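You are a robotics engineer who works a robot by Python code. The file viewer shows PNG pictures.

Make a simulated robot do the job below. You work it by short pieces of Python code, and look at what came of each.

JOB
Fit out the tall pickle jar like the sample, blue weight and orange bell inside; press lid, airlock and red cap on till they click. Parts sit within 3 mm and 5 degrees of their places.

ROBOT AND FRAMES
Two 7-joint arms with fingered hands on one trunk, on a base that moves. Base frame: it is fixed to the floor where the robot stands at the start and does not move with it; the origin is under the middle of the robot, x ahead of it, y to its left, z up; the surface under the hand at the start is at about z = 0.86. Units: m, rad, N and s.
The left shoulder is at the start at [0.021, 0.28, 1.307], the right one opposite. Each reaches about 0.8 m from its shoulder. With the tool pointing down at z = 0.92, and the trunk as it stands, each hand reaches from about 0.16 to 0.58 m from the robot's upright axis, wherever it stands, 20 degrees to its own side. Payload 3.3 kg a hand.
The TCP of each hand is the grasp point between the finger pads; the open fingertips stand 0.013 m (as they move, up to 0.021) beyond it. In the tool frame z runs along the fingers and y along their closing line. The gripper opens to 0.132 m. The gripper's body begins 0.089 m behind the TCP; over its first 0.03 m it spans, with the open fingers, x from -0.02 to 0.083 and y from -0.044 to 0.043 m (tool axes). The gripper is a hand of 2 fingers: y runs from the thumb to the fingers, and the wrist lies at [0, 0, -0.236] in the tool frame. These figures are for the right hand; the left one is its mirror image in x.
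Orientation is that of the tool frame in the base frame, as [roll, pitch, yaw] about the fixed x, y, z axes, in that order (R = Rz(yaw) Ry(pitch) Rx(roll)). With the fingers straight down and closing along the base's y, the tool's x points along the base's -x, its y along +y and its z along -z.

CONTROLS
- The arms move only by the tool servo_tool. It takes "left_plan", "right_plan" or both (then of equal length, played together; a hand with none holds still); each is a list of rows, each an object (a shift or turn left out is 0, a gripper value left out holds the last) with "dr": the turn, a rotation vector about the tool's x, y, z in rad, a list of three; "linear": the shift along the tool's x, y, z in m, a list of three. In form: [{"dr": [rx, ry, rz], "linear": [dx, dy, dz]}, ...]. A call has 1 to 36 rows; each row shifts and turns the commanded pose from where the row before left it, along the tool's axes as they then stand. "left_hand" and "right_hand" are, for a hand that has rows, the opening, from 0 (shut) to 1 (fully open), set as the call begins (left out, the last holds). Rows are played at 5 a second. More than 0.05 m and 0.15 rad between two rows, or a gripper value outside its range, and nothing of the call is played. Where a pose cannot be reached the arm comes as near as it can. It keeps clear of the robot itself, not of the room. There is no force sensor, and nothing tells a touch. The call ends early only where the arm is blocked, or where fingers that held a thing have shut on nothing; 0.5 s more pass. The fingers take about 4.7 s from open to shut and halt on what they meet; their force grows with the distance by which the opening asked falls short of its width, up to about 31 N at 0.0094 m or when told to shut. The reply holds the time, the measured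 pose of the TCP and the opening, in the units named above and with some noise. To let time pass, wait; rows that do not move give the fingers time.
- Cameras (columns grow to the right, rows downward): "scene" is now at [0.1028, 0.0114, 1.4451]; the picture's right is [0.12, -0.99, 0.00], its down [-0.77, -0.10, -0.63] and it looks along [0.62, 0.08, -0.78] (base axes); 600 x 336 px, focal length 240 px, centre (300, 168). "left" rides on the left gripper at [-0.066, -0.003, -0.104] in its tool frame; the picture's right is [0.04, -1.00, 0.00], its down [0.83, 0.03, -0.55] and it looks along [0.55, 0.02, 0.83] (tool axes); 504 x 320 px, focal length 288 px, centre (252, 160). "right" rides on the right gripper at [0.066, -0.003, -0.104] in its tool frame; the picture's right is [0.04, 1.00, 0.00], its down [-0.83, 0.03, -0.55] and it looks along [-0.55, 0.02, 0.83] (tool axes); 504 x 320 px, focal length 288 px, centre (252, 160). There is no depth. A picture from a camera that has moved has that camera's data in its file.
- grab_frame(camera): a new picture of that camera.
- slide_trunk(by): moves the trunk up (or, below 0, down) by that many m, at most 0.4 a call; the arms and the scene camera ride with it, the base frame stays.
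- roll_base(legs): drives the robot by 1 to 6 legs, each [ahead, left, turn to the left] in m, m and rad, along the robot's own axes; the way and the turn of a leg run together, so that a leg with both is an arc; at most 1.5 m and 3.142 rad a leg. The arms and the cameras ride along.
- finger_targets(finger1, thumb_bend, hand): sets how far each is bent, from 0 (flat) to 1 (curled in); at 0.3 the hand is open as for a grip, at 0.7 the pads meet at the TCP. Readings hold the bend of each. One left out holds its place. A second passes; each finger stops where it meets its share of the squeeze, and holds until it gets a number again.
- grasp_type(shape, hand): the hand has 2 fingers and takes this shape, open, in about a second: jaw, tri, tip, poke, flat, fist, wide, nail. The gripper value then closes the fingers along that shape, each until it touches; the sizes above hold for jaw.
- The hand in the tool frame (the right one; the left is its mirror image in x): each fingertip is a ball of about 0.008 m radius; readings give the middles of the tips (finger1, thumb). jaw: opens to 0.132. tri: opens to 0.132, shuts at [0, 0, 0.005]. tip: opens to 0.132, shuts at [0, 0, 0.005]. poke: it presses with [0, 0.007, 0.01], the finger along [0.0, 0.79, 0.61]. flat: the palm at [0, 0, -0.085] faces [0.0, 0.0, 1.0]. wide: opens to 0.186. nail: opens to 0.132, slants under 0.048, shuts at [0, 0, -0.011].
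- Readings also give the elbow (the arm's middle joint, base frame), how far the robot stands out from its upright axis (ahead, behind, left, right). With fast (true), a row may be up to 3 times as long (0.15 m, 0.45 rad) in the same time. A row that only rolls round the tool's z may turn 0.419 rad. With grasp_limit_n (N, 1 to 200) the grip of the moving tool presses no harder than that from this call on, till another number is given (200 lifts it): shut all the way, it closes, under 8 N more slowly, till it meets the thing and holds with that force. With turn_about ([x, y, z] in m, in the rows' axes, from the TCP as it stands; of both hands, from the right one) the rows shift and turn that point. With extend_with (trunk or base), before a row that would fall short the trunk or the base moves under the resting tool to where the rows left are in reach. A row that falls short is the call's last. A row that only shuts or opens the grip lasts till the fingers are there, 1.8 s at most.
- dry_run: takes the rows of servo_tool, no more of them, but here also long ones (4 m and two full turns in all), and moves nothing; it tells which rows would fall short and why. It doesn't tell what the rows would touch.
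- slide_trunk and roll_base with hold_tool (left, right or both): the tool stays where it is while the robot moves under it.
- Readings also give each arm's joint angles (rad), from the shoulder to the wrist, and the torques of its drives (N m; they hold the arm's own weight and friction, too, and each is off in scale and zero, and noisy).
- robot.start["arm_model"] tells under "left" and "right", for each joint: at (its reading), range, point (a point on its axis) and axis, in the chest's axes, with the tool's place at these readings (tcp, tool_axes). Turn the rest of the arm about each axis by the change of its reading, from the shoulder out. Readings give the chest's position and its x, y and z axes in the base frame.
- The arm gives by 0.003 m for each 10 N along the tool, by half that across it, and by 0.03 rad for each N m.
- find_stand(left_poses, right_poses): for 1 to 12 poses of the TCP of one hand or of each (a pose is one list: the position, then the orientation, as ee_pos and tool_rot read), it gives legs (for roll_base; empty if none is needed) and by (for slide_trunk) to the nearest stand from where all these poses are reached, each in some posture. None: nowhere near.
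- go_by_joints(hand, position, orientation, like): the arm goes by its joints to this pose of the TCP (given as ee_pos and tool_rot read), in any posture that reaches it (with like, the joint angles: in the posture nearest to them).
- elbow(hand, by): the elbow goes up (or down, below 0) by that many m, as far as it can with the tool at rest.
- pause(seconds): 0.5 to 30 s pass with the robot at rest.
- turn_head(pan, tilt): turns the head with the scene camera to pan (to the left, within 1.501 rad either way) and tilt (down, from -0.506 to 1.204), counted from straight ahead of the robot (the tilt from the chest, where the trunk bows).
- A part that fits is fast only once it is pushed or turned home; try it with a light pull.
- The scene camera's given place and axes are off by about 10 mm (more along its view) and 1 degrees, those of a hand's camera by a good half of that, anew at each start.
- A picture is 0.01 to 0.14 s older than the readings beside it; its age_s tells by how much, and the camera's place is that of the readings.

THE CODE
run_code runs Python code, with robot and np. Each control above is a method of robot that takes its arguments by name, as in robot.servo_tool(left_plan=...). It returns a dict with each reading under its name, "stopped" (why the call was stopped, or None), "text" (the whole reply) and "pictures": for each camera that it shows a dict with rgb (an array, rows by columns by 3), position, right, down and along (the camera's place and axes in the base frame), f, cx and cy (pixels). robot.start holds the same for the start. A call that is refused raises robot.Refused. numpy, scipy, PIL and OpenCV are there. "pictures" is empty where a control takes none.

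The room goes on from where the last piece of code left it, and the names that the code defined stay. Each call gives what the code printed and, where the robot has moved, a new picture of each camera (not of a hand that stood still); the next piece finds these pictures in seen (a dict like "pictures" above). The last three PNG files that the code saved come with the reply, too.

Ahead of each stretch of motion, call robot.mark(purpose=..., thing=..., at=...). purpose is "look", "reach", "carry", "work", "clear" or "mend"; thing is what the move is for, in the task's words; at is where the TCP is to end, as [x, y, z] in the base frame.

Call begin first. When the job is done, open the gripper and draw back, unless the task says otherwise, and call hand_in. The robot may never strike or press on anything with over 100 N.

Request:
begin()

```text
The code runs in /workdir/runs/start0.
t: 0.0
left_ee_pos: [0.2794, 0.205, 1.2019]
left_tool_rot: [3.141, -0.002, -3.14]
left_finger_gap: 0.1318
left_shape: jaw
left_bend: [0.3, 0.3]
left_fingertips: [[-0.0001, 0.0737, 0.0055], [-0.0001, -0.0749, 0.0055]]
left_joint angles: [2.36, 0.55, -1.635, 2.192, -1.452, 0.74, -1.477]
left_joint torques: [8.76, -0.73, 4.88, -2.97, 0.06, 0.13, 0.22]
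left_elbow: [0.2098, 0.4062, 1.4903]
right_ee_pos: [0.4516, -0.1389, 0.9849]
right_tool_rot: [-3.14, -0.003, 3.141]
right_finger_gap: 0.1319
right_shape: jaw
right_bend: [0.3, 0.3]
right_fingertips: [[0.0004, 0.0741, 0.0059], [0.0005, -0.0743, 0.0049]]
right_joint angles: [1.792, 0.082, -2.08, 1.269, -1.157, 0.346, 1.206]
right_joint torques: [19.28, 2.27, 3.96, -2.96, 0.1, -0.1, -0.16]
right_elbow: [0.3102, -0.2792, 1.3573]
trunk travel left (down, up): [-0.588, 0.173]
robot x, y, heading: [-0.0005, 0.0013, -0.002]
stands out: [0.497, 0.28, 0.467, 0.351]
chest position: [0.007, 0.0008, 1.3057]
chest axes: [[1.0, 0.0, -0.0099], [0.0, 1.0, -0.0005], [0.0099, 0.0005, 1.0]]
head pan, tilt: [0.124, 0.885]
at 0 s; pictures: scene, right, left
```

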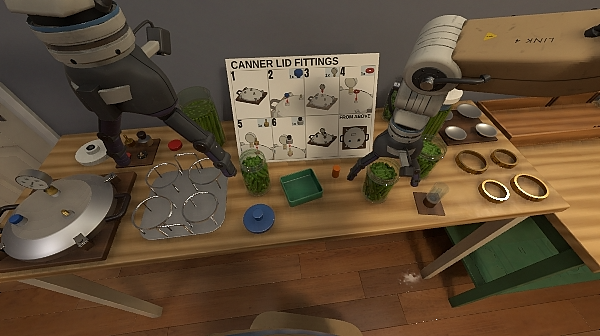

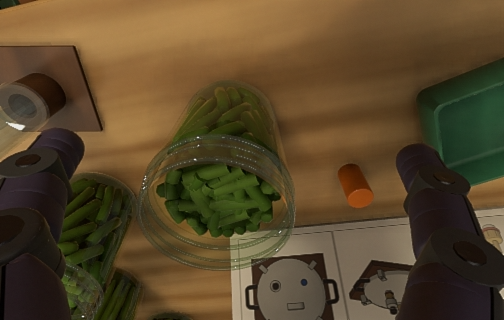

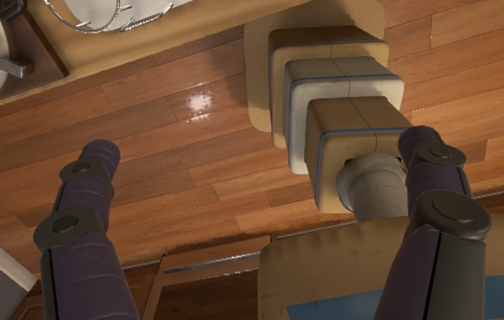

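```python
from PIL import Image
import numpy as np
def save(p, name, box=None, s=3):
    im = Image.fromarray(np.asarray(p['rgb']).astype(np.uint8))
    if box: im = im.crop(box)
    im = im.resize((int(im.width*s), int(im.height*s)), Image.BICUBIC)
    im.save(name)
P0 = robot.start['pictures']
print(robot.start.keys())
for k,p in P0.items():
    print(k, {a:b for a,b in p.items() if a!='rgb'})
save(P0['scene'],'a.png',(0,60,300,280),5)
save(P0['scene'],'b.png',(300,60,600,280),5)
save(P0['scene'],'c.png',None,3)
print(robot.start['arm_model'])
```

```text
dict_keys(['stopped', 'text', 't', 'left_ee_pos', 'left_tool_rot', 'left_finger_gap', 'left_shape', 'left_bend', 'left_fingertips', 'left_joint angles', 'left_joint torques', 'left_elbow', 'right_ee_pos', 'right_tool_rot', 'right_finger_gap', 'right_shape', 'right_bend', 'right_fingertips', 'right_joint angles', 'right_joint torques', 'right_elbow', 'trunk travel left (down, up)', 'robot x, y, heading', 'stands out', 'chest position', 'chest axes', 'head pan, tilt', 'pictures', 'arm_model'])
scene {'position': array([0.1028, 0.0114, 1.4451]), 'right': array([ 1.240e-01, -9.923e-01,  1.000e-04]), 'down': array([-0.7709, -0.0963, -0.6297]), 'along': array([ 0.6248,  0.078 , -0.7769]), 'f': 240.1, 'cx': 300.0, 'cy': 168.0, 'age_s': 0.041}
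right {'position': array([ 0.3866, -0.1416,  1.0916]), 'right': array([-0.0413,  0.9992, -0.0027]), 'down': array([0.8325, 0.0359, 0.5528]), 'along': array([ 0.5524,  0.0207, -0.8333]), 'f': 287.9, 'cx': 252.0, 'cy': 160.0, 'age_s': 0.031}
left {'position': array([0.3473, 0.2025, 1.306 ]), 'right': array([-4.180e-02, -9.992e-01,  1.000e-04]), 'down': array([-0.8323,  0.0348,  0.5533]), 'along': array([-0.5529,  0.023 , -0.833 ]), 'f': 287.9, 'cx': 252.0, 'cy': 160.0, 'age_s': 0.037}
{'left': {'at': [2.35934, 0.54978, -1.6359, 2.19213, -1.45142, 0.73967, -1.47568], 'range': [[-1.15192, 2.96706], [-0.40143, 2.56563], [-2.56563, 2.56563], [0.03491, 2.51327], [-1.46608, 1.46608], [-2.00713, 2.00713], [-3.00197, 3.00197]], 'point': [[0.0149, 0.2134, 0.0011], [0.0149, 0.2795, 0.0011], [0.0672, 0.3251, 0.0542], [0.2009, 0.4075, 0.1872], [0.2188, 0.2083, 0.1888], [0.267, 0.2038, 0.1372], [0.2677, 0.2039, 0.0822]], 'axis': [[0.0, -1.0, -0.0005], [-0.712, -0.0004, 0.7021], [-0.5986, -0.5222, -0.6074], [0.6867, 0.0558, -0.7248], [-0.7268, 0.0708, -0.6831], [0.0949, 0.9955, 0.0022], [-0.0126, -0.001, 0.9999]], 'slides': [False, False, False, False, False, False, False], 'tcp': [0.27, 0.204, -0.0992], 'tool_axes': [[-0.9999, 0.0, -0.0126], [0.0, 1.0, 0.001], [0.0126, 0.001, -0.9999]]}, 'right': {'at': [1.79298, 0.08203, -2.08043, 1.26955, -1.15768, 0.34523, 1.20532], 'range': [[-1.15192, 2.96706], [-0.40143, 2.56563], [-2.56563, 2.56563], [0.03491, 2.51327], [-1.46608, 1.46608], [-2.00713, 2.00713], [-3.00197, 3.00197]], 'point': [[0.0149, -0.2149, 0.0008], [0.0149, -0.2809, 0.0008], [0.0997, -0.2881, 0.0203], [0.3028, -0.2802, 0.0529], [0.4184, -0.13, -0.0109], [0.4417, -0.1385, -0.0772], [0.4423, -0.1385, -0.1322]], 'axis': [[0.0, -1.0, -0.0005], [0.2242, 0.0005, -0.9745], [0.9713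, -0.082, 0.2234], [-0.1568, 0.4857, 0.8599], [0.8744, -0.3365, 0.3495], [0.3575, 0.9339, 0.0046], [0.0126, 0.0, -0.9999]], 'slides': [False, False, False, False, False, False, False], 'tcp': [0.4446, -0.1385, -0.3135], 'tool_axes': [[-0.9999, 0.0002, -0.0126], [0.0002, 1.0, 0.0], [0.0126, 0.0, -0.9999]]}}
at 0 s; pictures: a.png, b.png, c.png
```

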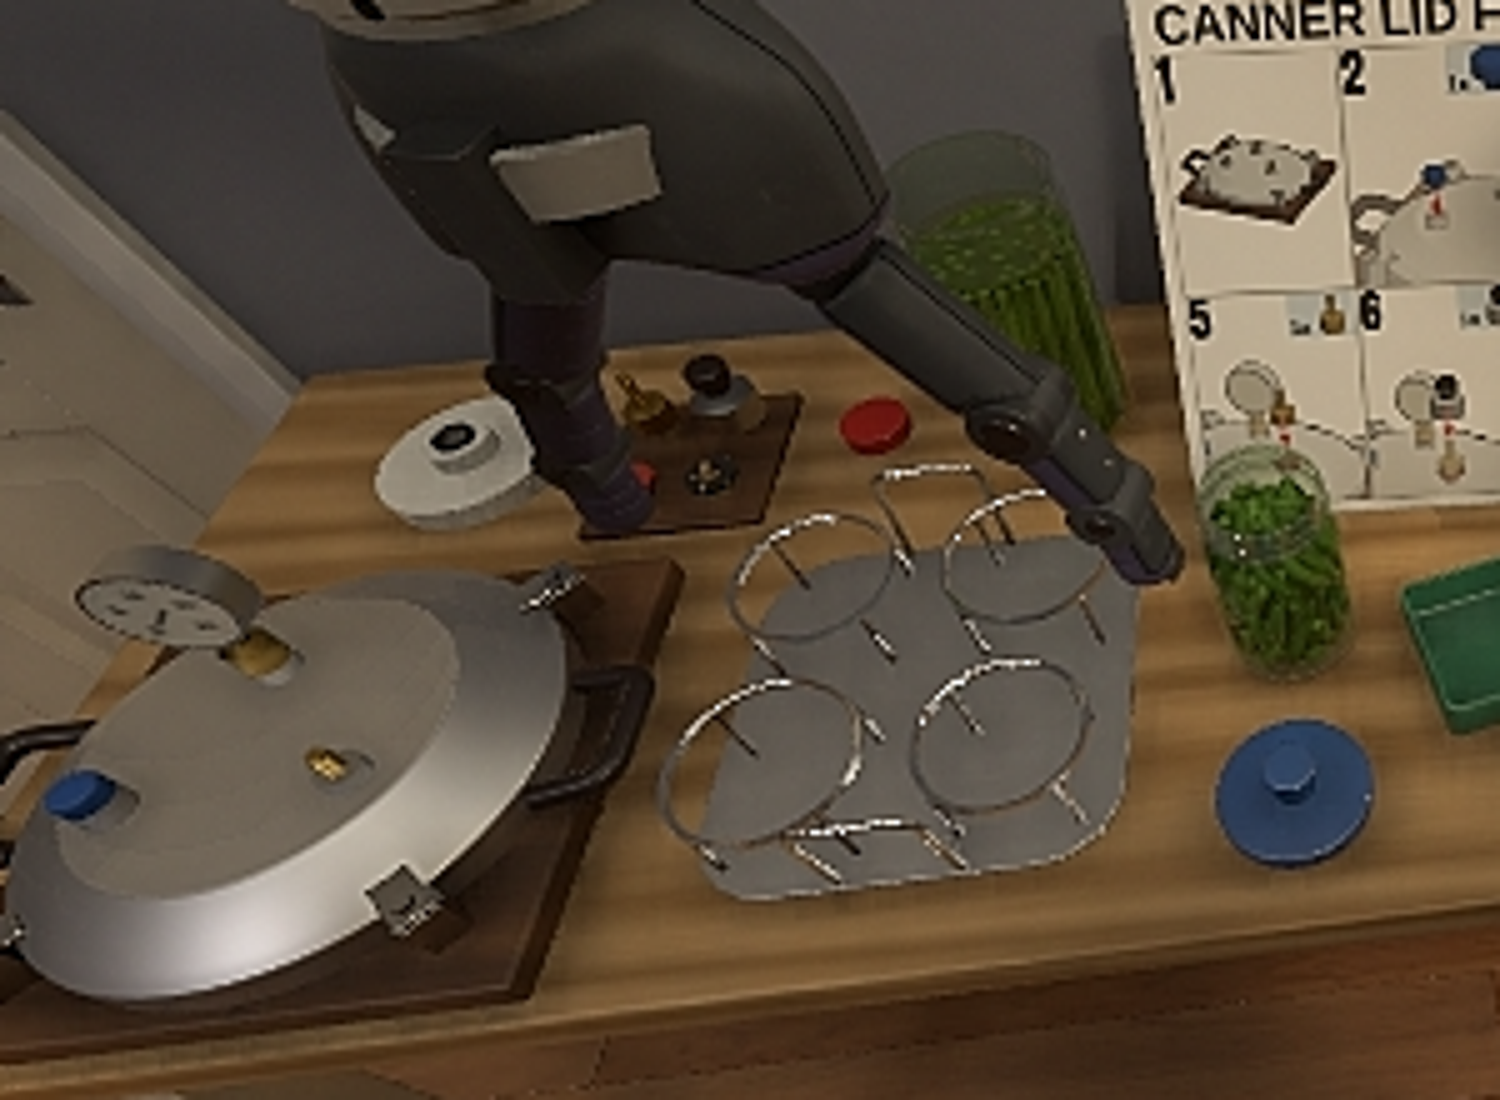

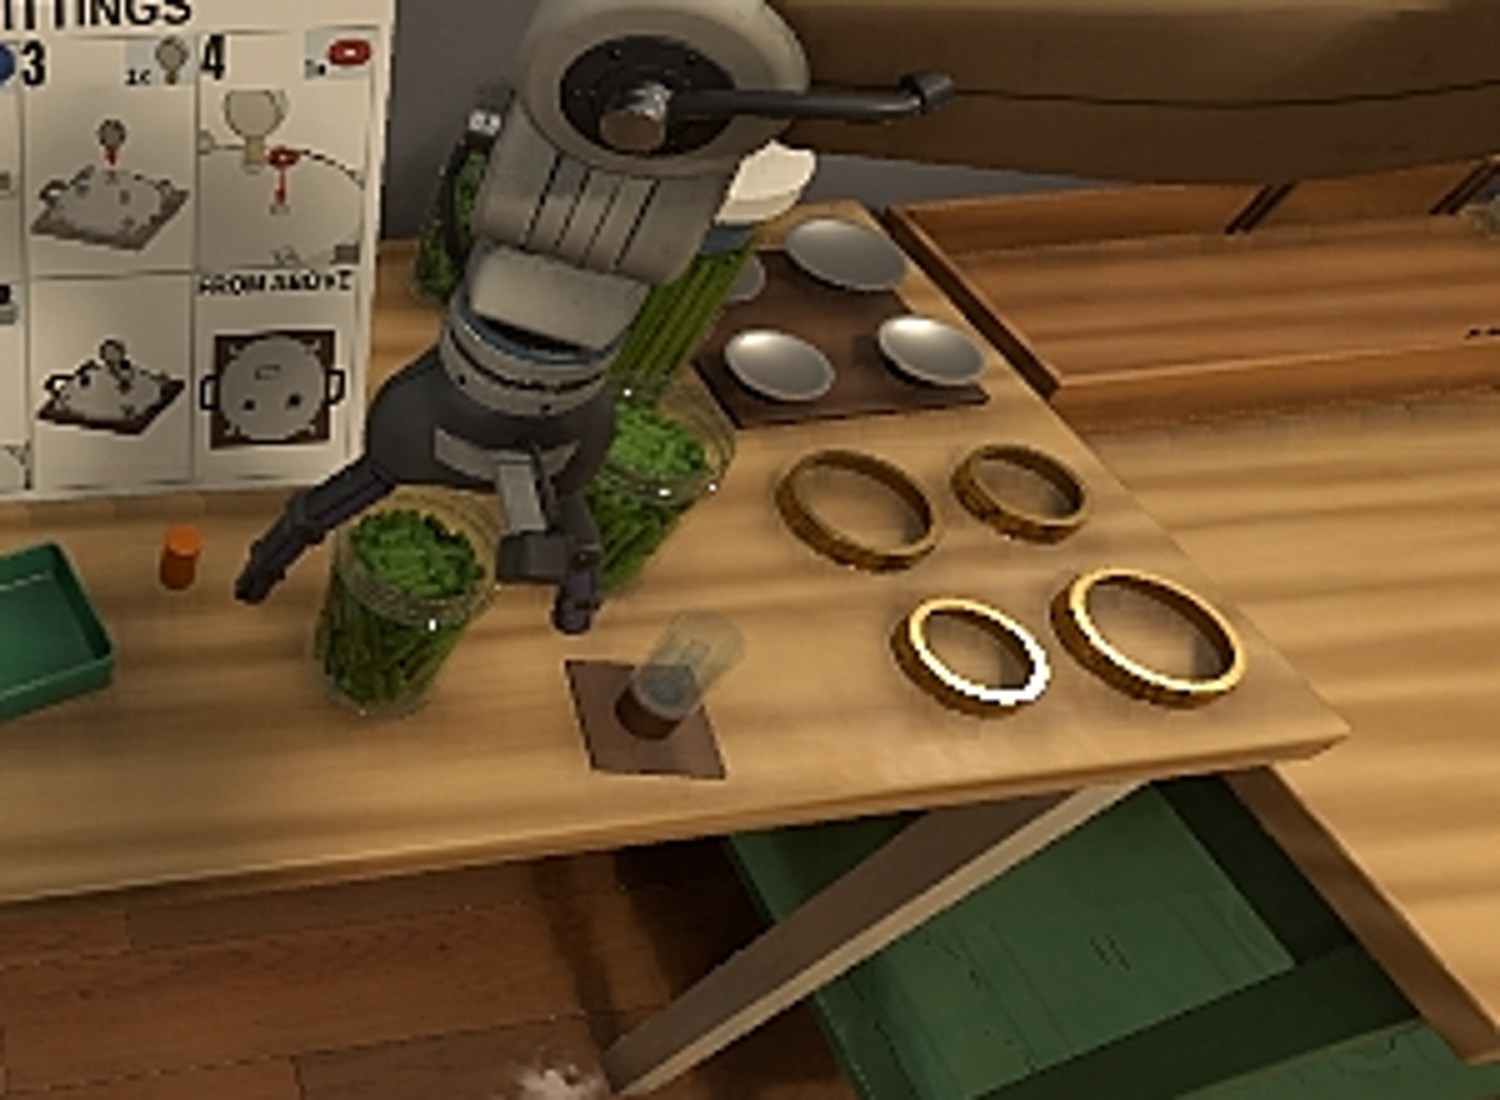

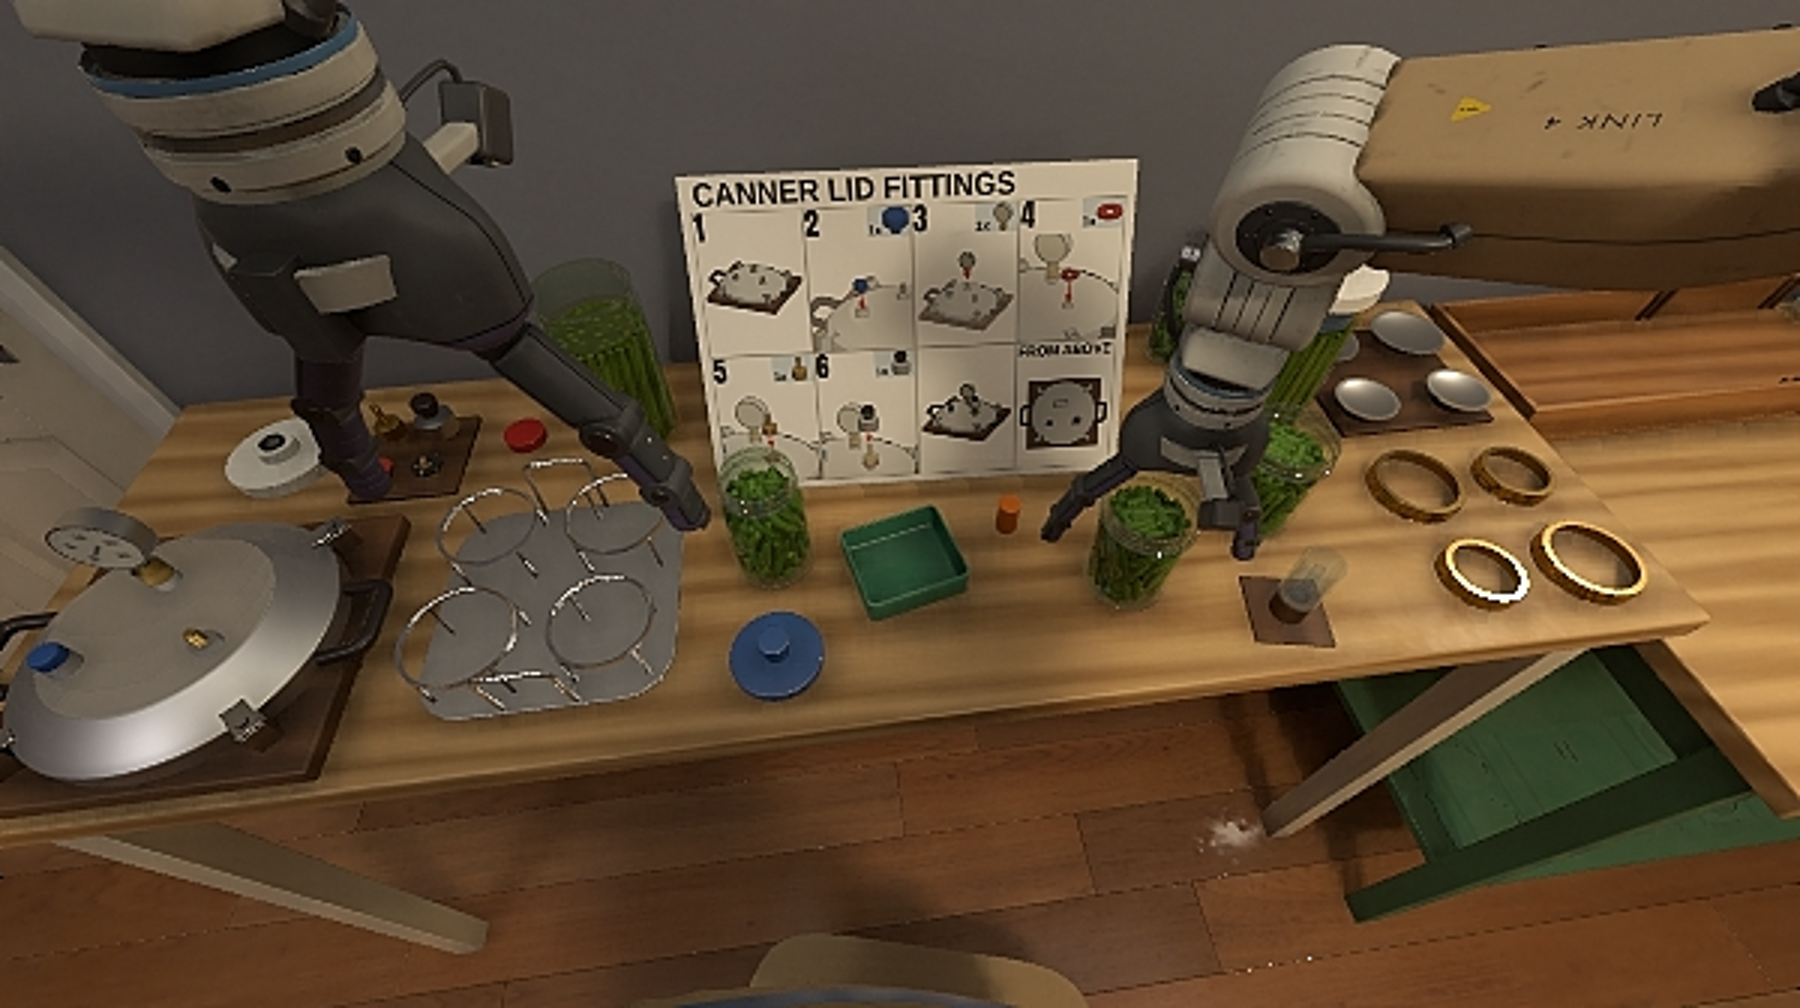

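```python
from scipy.spatial.transform import Rotation as Rot
np.set_printoptions(precision=4, suppress=True)
def ray(p,u,v):
    d = np.array(p['along'])+np.array(p['right'])*(u-p['cx'])/p['f']+np.array(p['down'])*(v-p['cy'])/p['f']
    return np.array(p['position']), d/np.linalg.norm(d)
def hit(p,u,v,z):
    o,d = ray(p,u,v); return o+d*(z-o[2])/d[2]
def proj(p,X):
    X=np.array(X,float)-p['position']; a=X@np.array(p['along'])
    return np.stack([p['cx']+p['f']*(X@np.array(p['right']))/a, p['cy']+p['f']*(X@np.array(p['down']))/a],-1)
def tri(obs):
    A=np.zeros((3,3));b=np.zeros(3)
    for p,u,v in obs:
        o,d=ray(p,u,v);M=np.eye(3)-np.outer(d,d);A+=M;b+=M@o
    X=np.linalg.solve(A,b)
    return X,[proj(p,X)-[u,v] for p,u,v in obs]
S=P0['scene']
for n,(u,v,z) in dict(weight=(259,218.5,0.87),bell=(335.6,175,0.86),lid=(92,152,0.875),cap=(175,144.5,0.87),airlock=(429,203,0.86),jar=(210,140,0.86),sample=(427,133,0.86),tray=(300,192,0.86),jar1=(258,186,0.86),jar2=(375,192,0.86),jar3=(417,170,0.86),signL=(242,164,0.86),signR=(371,157,0.86),edge1=(0,276,0.86),edge2=(568,206,0.86),back1=(62,135,0.86),back2=(472,100,0.86)).items():
    print(n,hit(S,u,v,z))
print(tri([(S,336.4,168.3),(P0['right'],361,199)]))
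fr=[robot.grab_frame(camera='scene')['pictures']['scene'] for i in range(8)]
avg=dict(fr[0]);avg['rgb']=np.mean([f['rgb'] for f in fr],0)
S0=avg
save(avg,'a.png',(60,70,250,190),8)
save(avg,'b.png',(370,70,500,230),8)
save(P0['right'],'c.png',None,3)
```

```text
weight [0.382  0.1551 0.87  ]
bell [ 0.5595 -0.0415  0.86  ]
lid [0.5439 0.7436 0.875 ]
cap [0.6139 0.497  0.87  ]
airlock [ 0.4928 -0.3046  0.86  ]
jar [0.6586 0.395  0.86  ]
sample [ 0.7884 -0.3583  0.86  ]
tray [0.4844 0.059  0.86  ]
jar1 [0.49   0.1849 0.86  ]
jar2 [ 0.5114 -0.1569  0.86  ]
jar3 [ 0.6106 -0.2926  0.86  ]
signL [0.5667 0.2552 0.86  ]
signR [ 0.6478 -0.1537  0.86  ]
edge1 [0.1707 0.7147 0.86  ]
edge2 [ 0.5309 -0.6861  0.86  ]
back1 [0.6179 0.9223 0.86  ]
back2 [ 1.0139 -0.5806  0.86  ]
(array([ 0.5519, -0.0394,  0.9   ]), [array([-0.049 ,  0.3682]), array([0.0123, 1.2034])])
at 0 s; pictures: a.png, b.png, c.png
```

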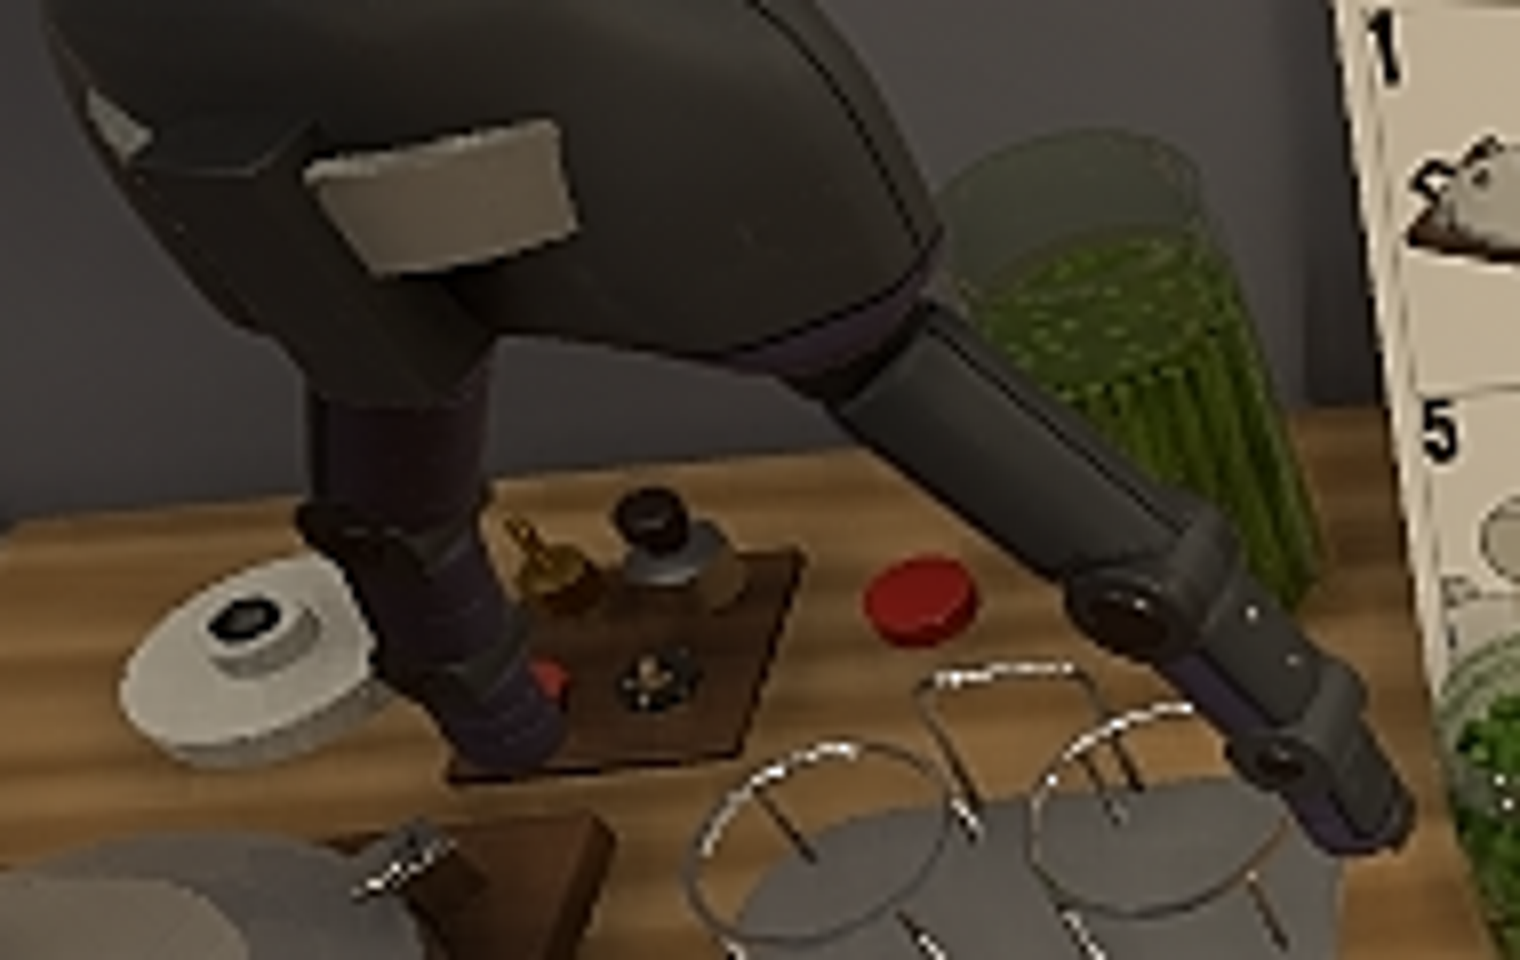

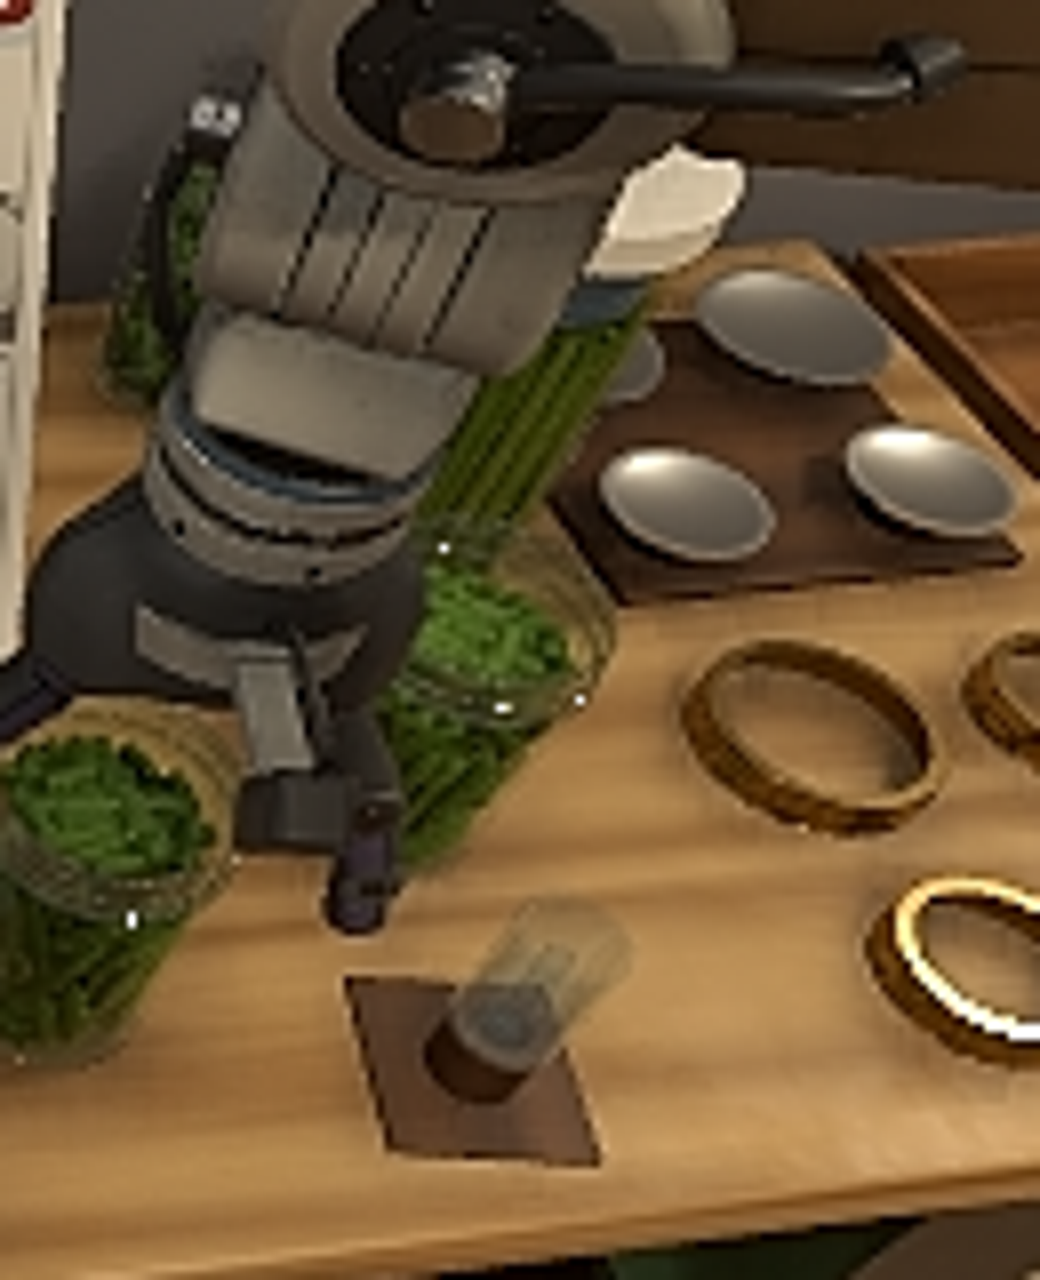

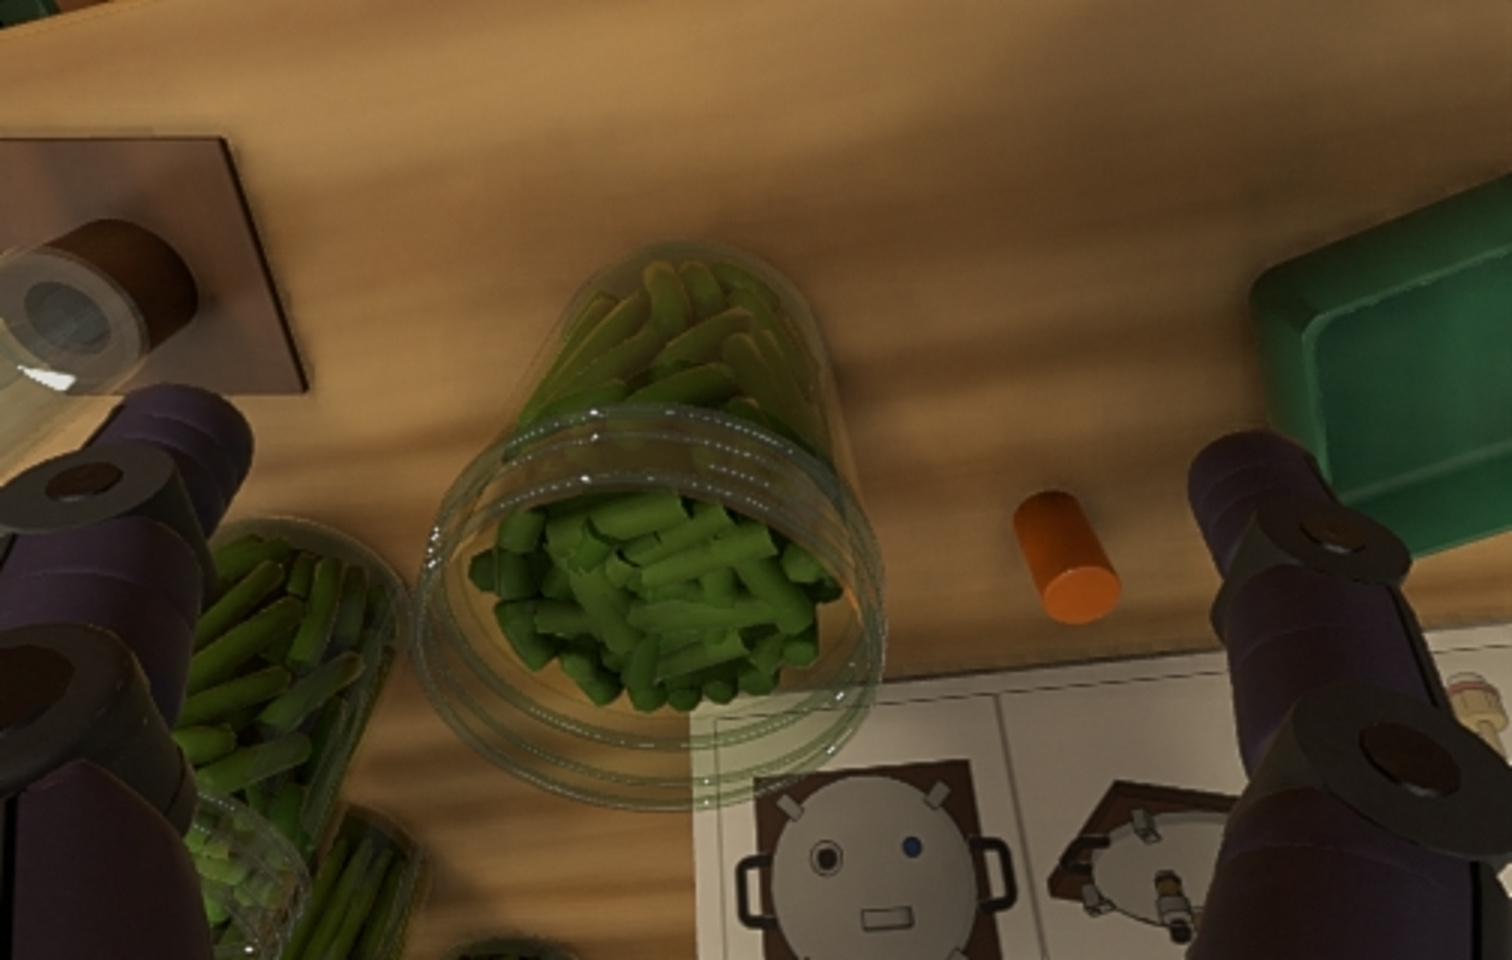

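```python
def grab(cam,n=6):
    fr=[robot.grab_frame(camera=cam) for i in range(n)]
    ps=[f['pictures'][cam] for f in fr]
    a=dict(ps[0]);a['rgb']=np.mean([p['rgb'] for p in ps],0)
    for k in ['position','right','down','along']: a[k]=np.mean([p[k] for p in ps],0)
    a['cam']=cam; a['reads']=[{k:v for k,v in f.items() if k!='pictures'} for f in fr]
    return a
L0=grab('left');R0=grab('right')
print(L0['reads'][0])
print(L0['reads'][1])
save(L0,'a.png',(230,0,504,320),4)
print(tri([(S,383.5,169.5),(R0,217,205)]))
down=[np.pi,0,np.pi]
for name,kw in dict(L=dict(left_poses=[[0.66,0.395,1.03]+down,[0.66,0.395,1.2]+down,[0.544,0.744,0.88]+down,[0.614,0.497,0.87]+down]),
   R=dict(right_poses=[[0.66,0.395,1.1]+down,[0.66,0.395,1.2]+down])).items():
    r=robot.find_stand(**kw); print(name,r['text'])
```

```text
{'stopped': None, 'text': 'taken', 'taken': ''}
{'stopped': None, 'text': 'taken', 'taken': ''}
(array([ 0.5321, -0.162 ,  0.9365]), [array([-0.268 ,  0.7133]), array([-0.7743,  2.7332])])
L legs: [[0.15, 0.15, 0.0], [0.0, 0.0, -0.524]]
by: -0.1
R legs: [[0.075, 0.225, 0.0], [0.0, 0.0, 1.047]]
by: 0.1
at 0 s; pictures: scene, a.png
```

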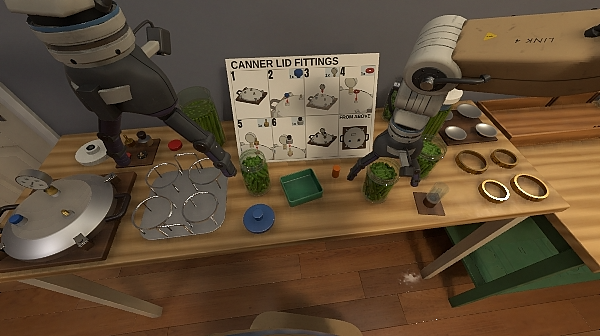

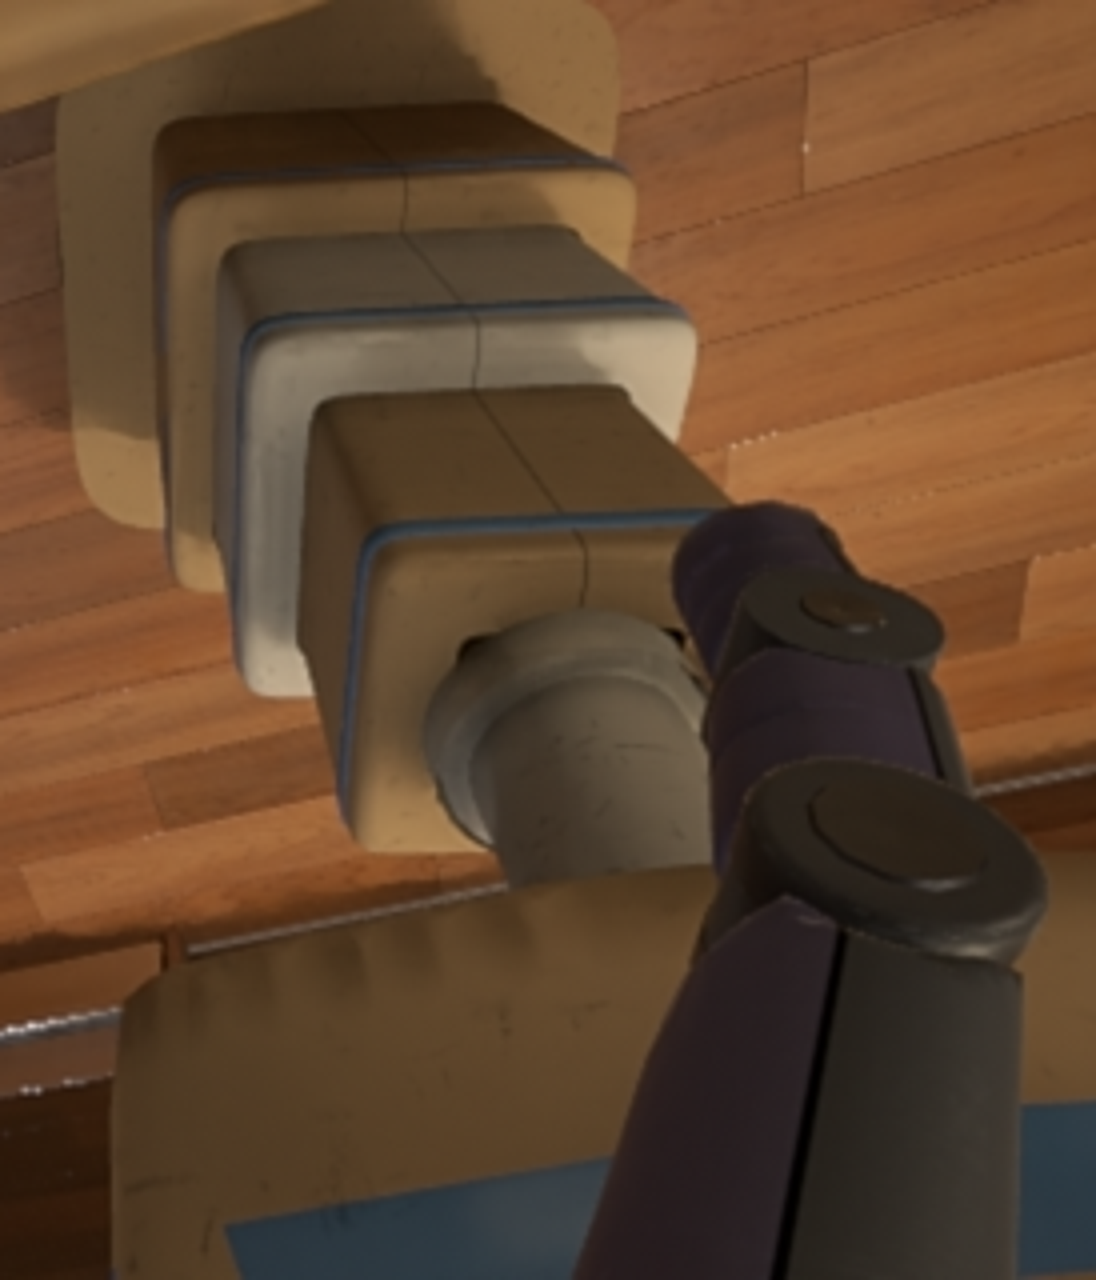

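```python
def hity(p,u,v,y):
    o,d=ray(p,u,v);return o+d*(y-o[1])/d[1]
for a,b in [(345,108),(403,167),(403,232),(473,310),(475,390),(572,521)]:
    print(hity(L0,230+a/4,b/4,0.0))
X=hity(L0,230+572/4,521/4,0);print(hit(L0,230+368/4,545/4,X[2]),hit(L0,230+345/4,820/4,X[2]))
X=hity(L0,230+473/4,310/4,0);print(hit(L0,230+245/4,345/4,X[2]),hit(L0,230+240/4,680/4,X[2]))
print('edge', hit(L0,0,106,0.86),hit(L0,230,27,0.86),hit(L0,310,0,0.86))
print('edgeR', hit(R0,0,11,0.86),hit(R0,36,0,0.86))
from scipy.optimize import least_squares
AM=robot.start['arm_model']
def fk(hand,q,full=False):
    m=AM[hand];R=np.eye(3);t=np.zeros(3);pts=[]
    for i in range(7):
        p=np.array(m['point'][i]);a=np.array(m['axis'][i]);a=a/np.linalg.norm(a)
        pts.append(R@p+t)
        Ri=Rot.from_rotvec(a*(q[i]-m['at'][i])).as_matrix()
        t=t+R@(p-Ri@p);R=R@Ri
    P=R@np.array(m['tcp'])+t;RR=R@np.array(m['tool_axes']).T
    return (P,RR,np.array(pts)) if full else (P,RR)
for h in ['left','right']:
    q=np.array(AM[h]['at']);
    for e in [0.035,0.3,0.5,0.7,1.0]:
        q[3]=e;P,R,pts=fk(h,q,True);print(h,e,np.linalg.norm(pts[5]-pts[1]))
```

```text
[0.1807 0.     0.2858]
[0.177  0.     0.4946]
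[0.1395 0.     0.5126]
[0.1402 0.     0.6806]
[0.1031 0.     0.7035]
[0.1024 0.     0.856 ]
[0.0941 0.0884 0.856 ] [-0.0701  0.0852  0.856 ]
[0.1257 0.1241 0.6806] [-0.1041  0.1197  0.6806]
edge [0.1758 0.6267 0.86  ] [0.2796 0.2366 0.86  ] [0.3087 0.1252 0.86  ]
edgeR [ 0.4193 -0.3225  0.86  ] [ 0.4112 -0.2939  0.86  ]
left 0.035 0.5035246414365204
left 0.3 0.5056172407333873
left 0.5 0.5016008567968429
left 0.7 0.49281692530464927
left 1.0 0.47093834844304794
right 0.035 0.5226413001367591
right 0.3 0.5244429616149789
right 0.5 0.5198961846261398
right 0.7 0.5103185935419745
right 1.0 0.48676463886130533
at 0 s; pictures: none, as the robot has not moved
```

```python
from PIL import ImageDraw
def circ(c,r,n=90,ax=None):
    a=np.linspace(0,2*np.pi,n,endpoint=False)
    e1,e2=np.array([1.,0,0]),np.array([0,1.,0])
    if ax is not None:
        ax=np.array(ax,float)/np.linalg.norm(ax);e1=e1-ax*(ax@e1);e1/=np.linalg.norm(e1);e2=np.cross(ax,e1)
    return np.array(c)+r*(np.cos(a)[:,None]*e1+np.sin(a)[:,None]*e2)
def overlay(p,name,curves=(),box=None,s=4,gamma=1.0,grid=0):
    arr=np.clip(255*(np.asarray(p['rgb'],float)/255)**gamma,0,255)
    im=Image.fromarray(arr.astype(np.uint8))
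    if box is None: box=(0,0,im.width,im.height)
    im=im.crop(box);im=im.resize((int(im.width*s),int(im.height*s)),Image.BICUBIC)
    d=ImageDraw.Draw(im)
    cols=['red','cyan','yellow','magenta','lime','white','blue']
    for i,c in enumerate(curves):
        c=np.atleast_2d(c)
        uv=(proj(p,c) if c.shape[1]==3 else c)
        for u,v in (uv-np.array(box[:2]))*s: d.ellipse([u-1.2,v-1.2,u+1.2,v+1.2],fill=cols[i%7])
    if grid:
        for u in range((box[0]//grid+1)*grid,box[2],grid):
            d.line([((u-box[0])*s,0),((u-box[0])*s,8)],fill='white');d.text(((u-box[0])*s+2,8),str(u),fill='white')
        for v in range((box[1]//grid+1)*grid,box[3],grid):
            d.line([(0,(v-box[1])*s),(8,(v-box[1])*s)],fill='white');d.text((10,(v-box[1])*s-5),str(v),fill='white')
    im.save(name)
for z in [1.0,1.03,1.06,1.09]: print(z,hit(S0,193,96.3,z))
print('sign top', [ (hit(S0,225,58.5,z),hit(S0,379,53,z)) for z in [1.1,1.15,1.2]])
for z in [0.93,0.94,0.95,0.96]: print('airlock top',z,hit(S0,441.3,187.3,z))
print('stand top',tri([(S0,432.3,197.3),(R0,22,106)]),'plate corner',tri([(S0,413,192),(R0,102,130.5)]),tri([(S0,418.5,213.5),(R0,74,46)]))
J=hit(S0,193,96.3,1.03)
overlay(S0,'a.png',[circ(J,0.05),circ([J[0],J[1],0.86],0.05),circ([J[0],J[1],0.99],0.047),circ(hit(S0,92.5,151,0.88),0.056),circ(hit(S0,175,144.2,0.872),0.021)],(60,70,250,190),8)
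overlay(S0,'b.png',[circ(hit(S0,259,218.3,0.87),0.041),circ(hit(S0,258,213.3,0.895),0.012)],(220,140,360,250),10)
```

```text
1.0 [0.7073 0.4263 1.    ]
1.03 [0.6665 0.3984 1.03  ]
1.06 [0.6258 0.3704 1.06  ]
1.09 [0.585  0.3424 1.09  ]
sign top [(array([0.7635, 0.3157, 1.1   ]), array([ 0.8542, -0.1355,  1.1   ])), (array([0.6678, 0.2716, 1.15  ]), array([ 0.7454, -0.1143,  1.15  ])), (array([0.5721, 0.2275, 1.2   ]), array([ 0.6365, -0.093 ,  1.2   ]))]
airlock top 0.93 [ 0.4986 -0.3084  0.93  ]
airlock top 0.94 [ 0.4909 -0.3022  0.94  ]
airlock top 0.95 [ 0.4832 -0.296   0.95  ]
airlock top 0.96 [ 0.4755 -0.2898  0.96  ]
stand top (array([ 0.4601, -0.2751,  0.9341]), [array([-0.3542,  0.4061]), array([-1.6196,  1.6906])]) plate corner (array([ 0.4773, -0.235 ,  0.9265]), [array([ 0.0645, -0.0431]), array([ 0.2718, -0.1898])]) (array([ 0.4311, -0.2509,  0.9013]), [array([ 0.5036, -0.1851]), array([ 2.1051, -0.6683])])
at 0 s; pictures: a.png, b.png
```

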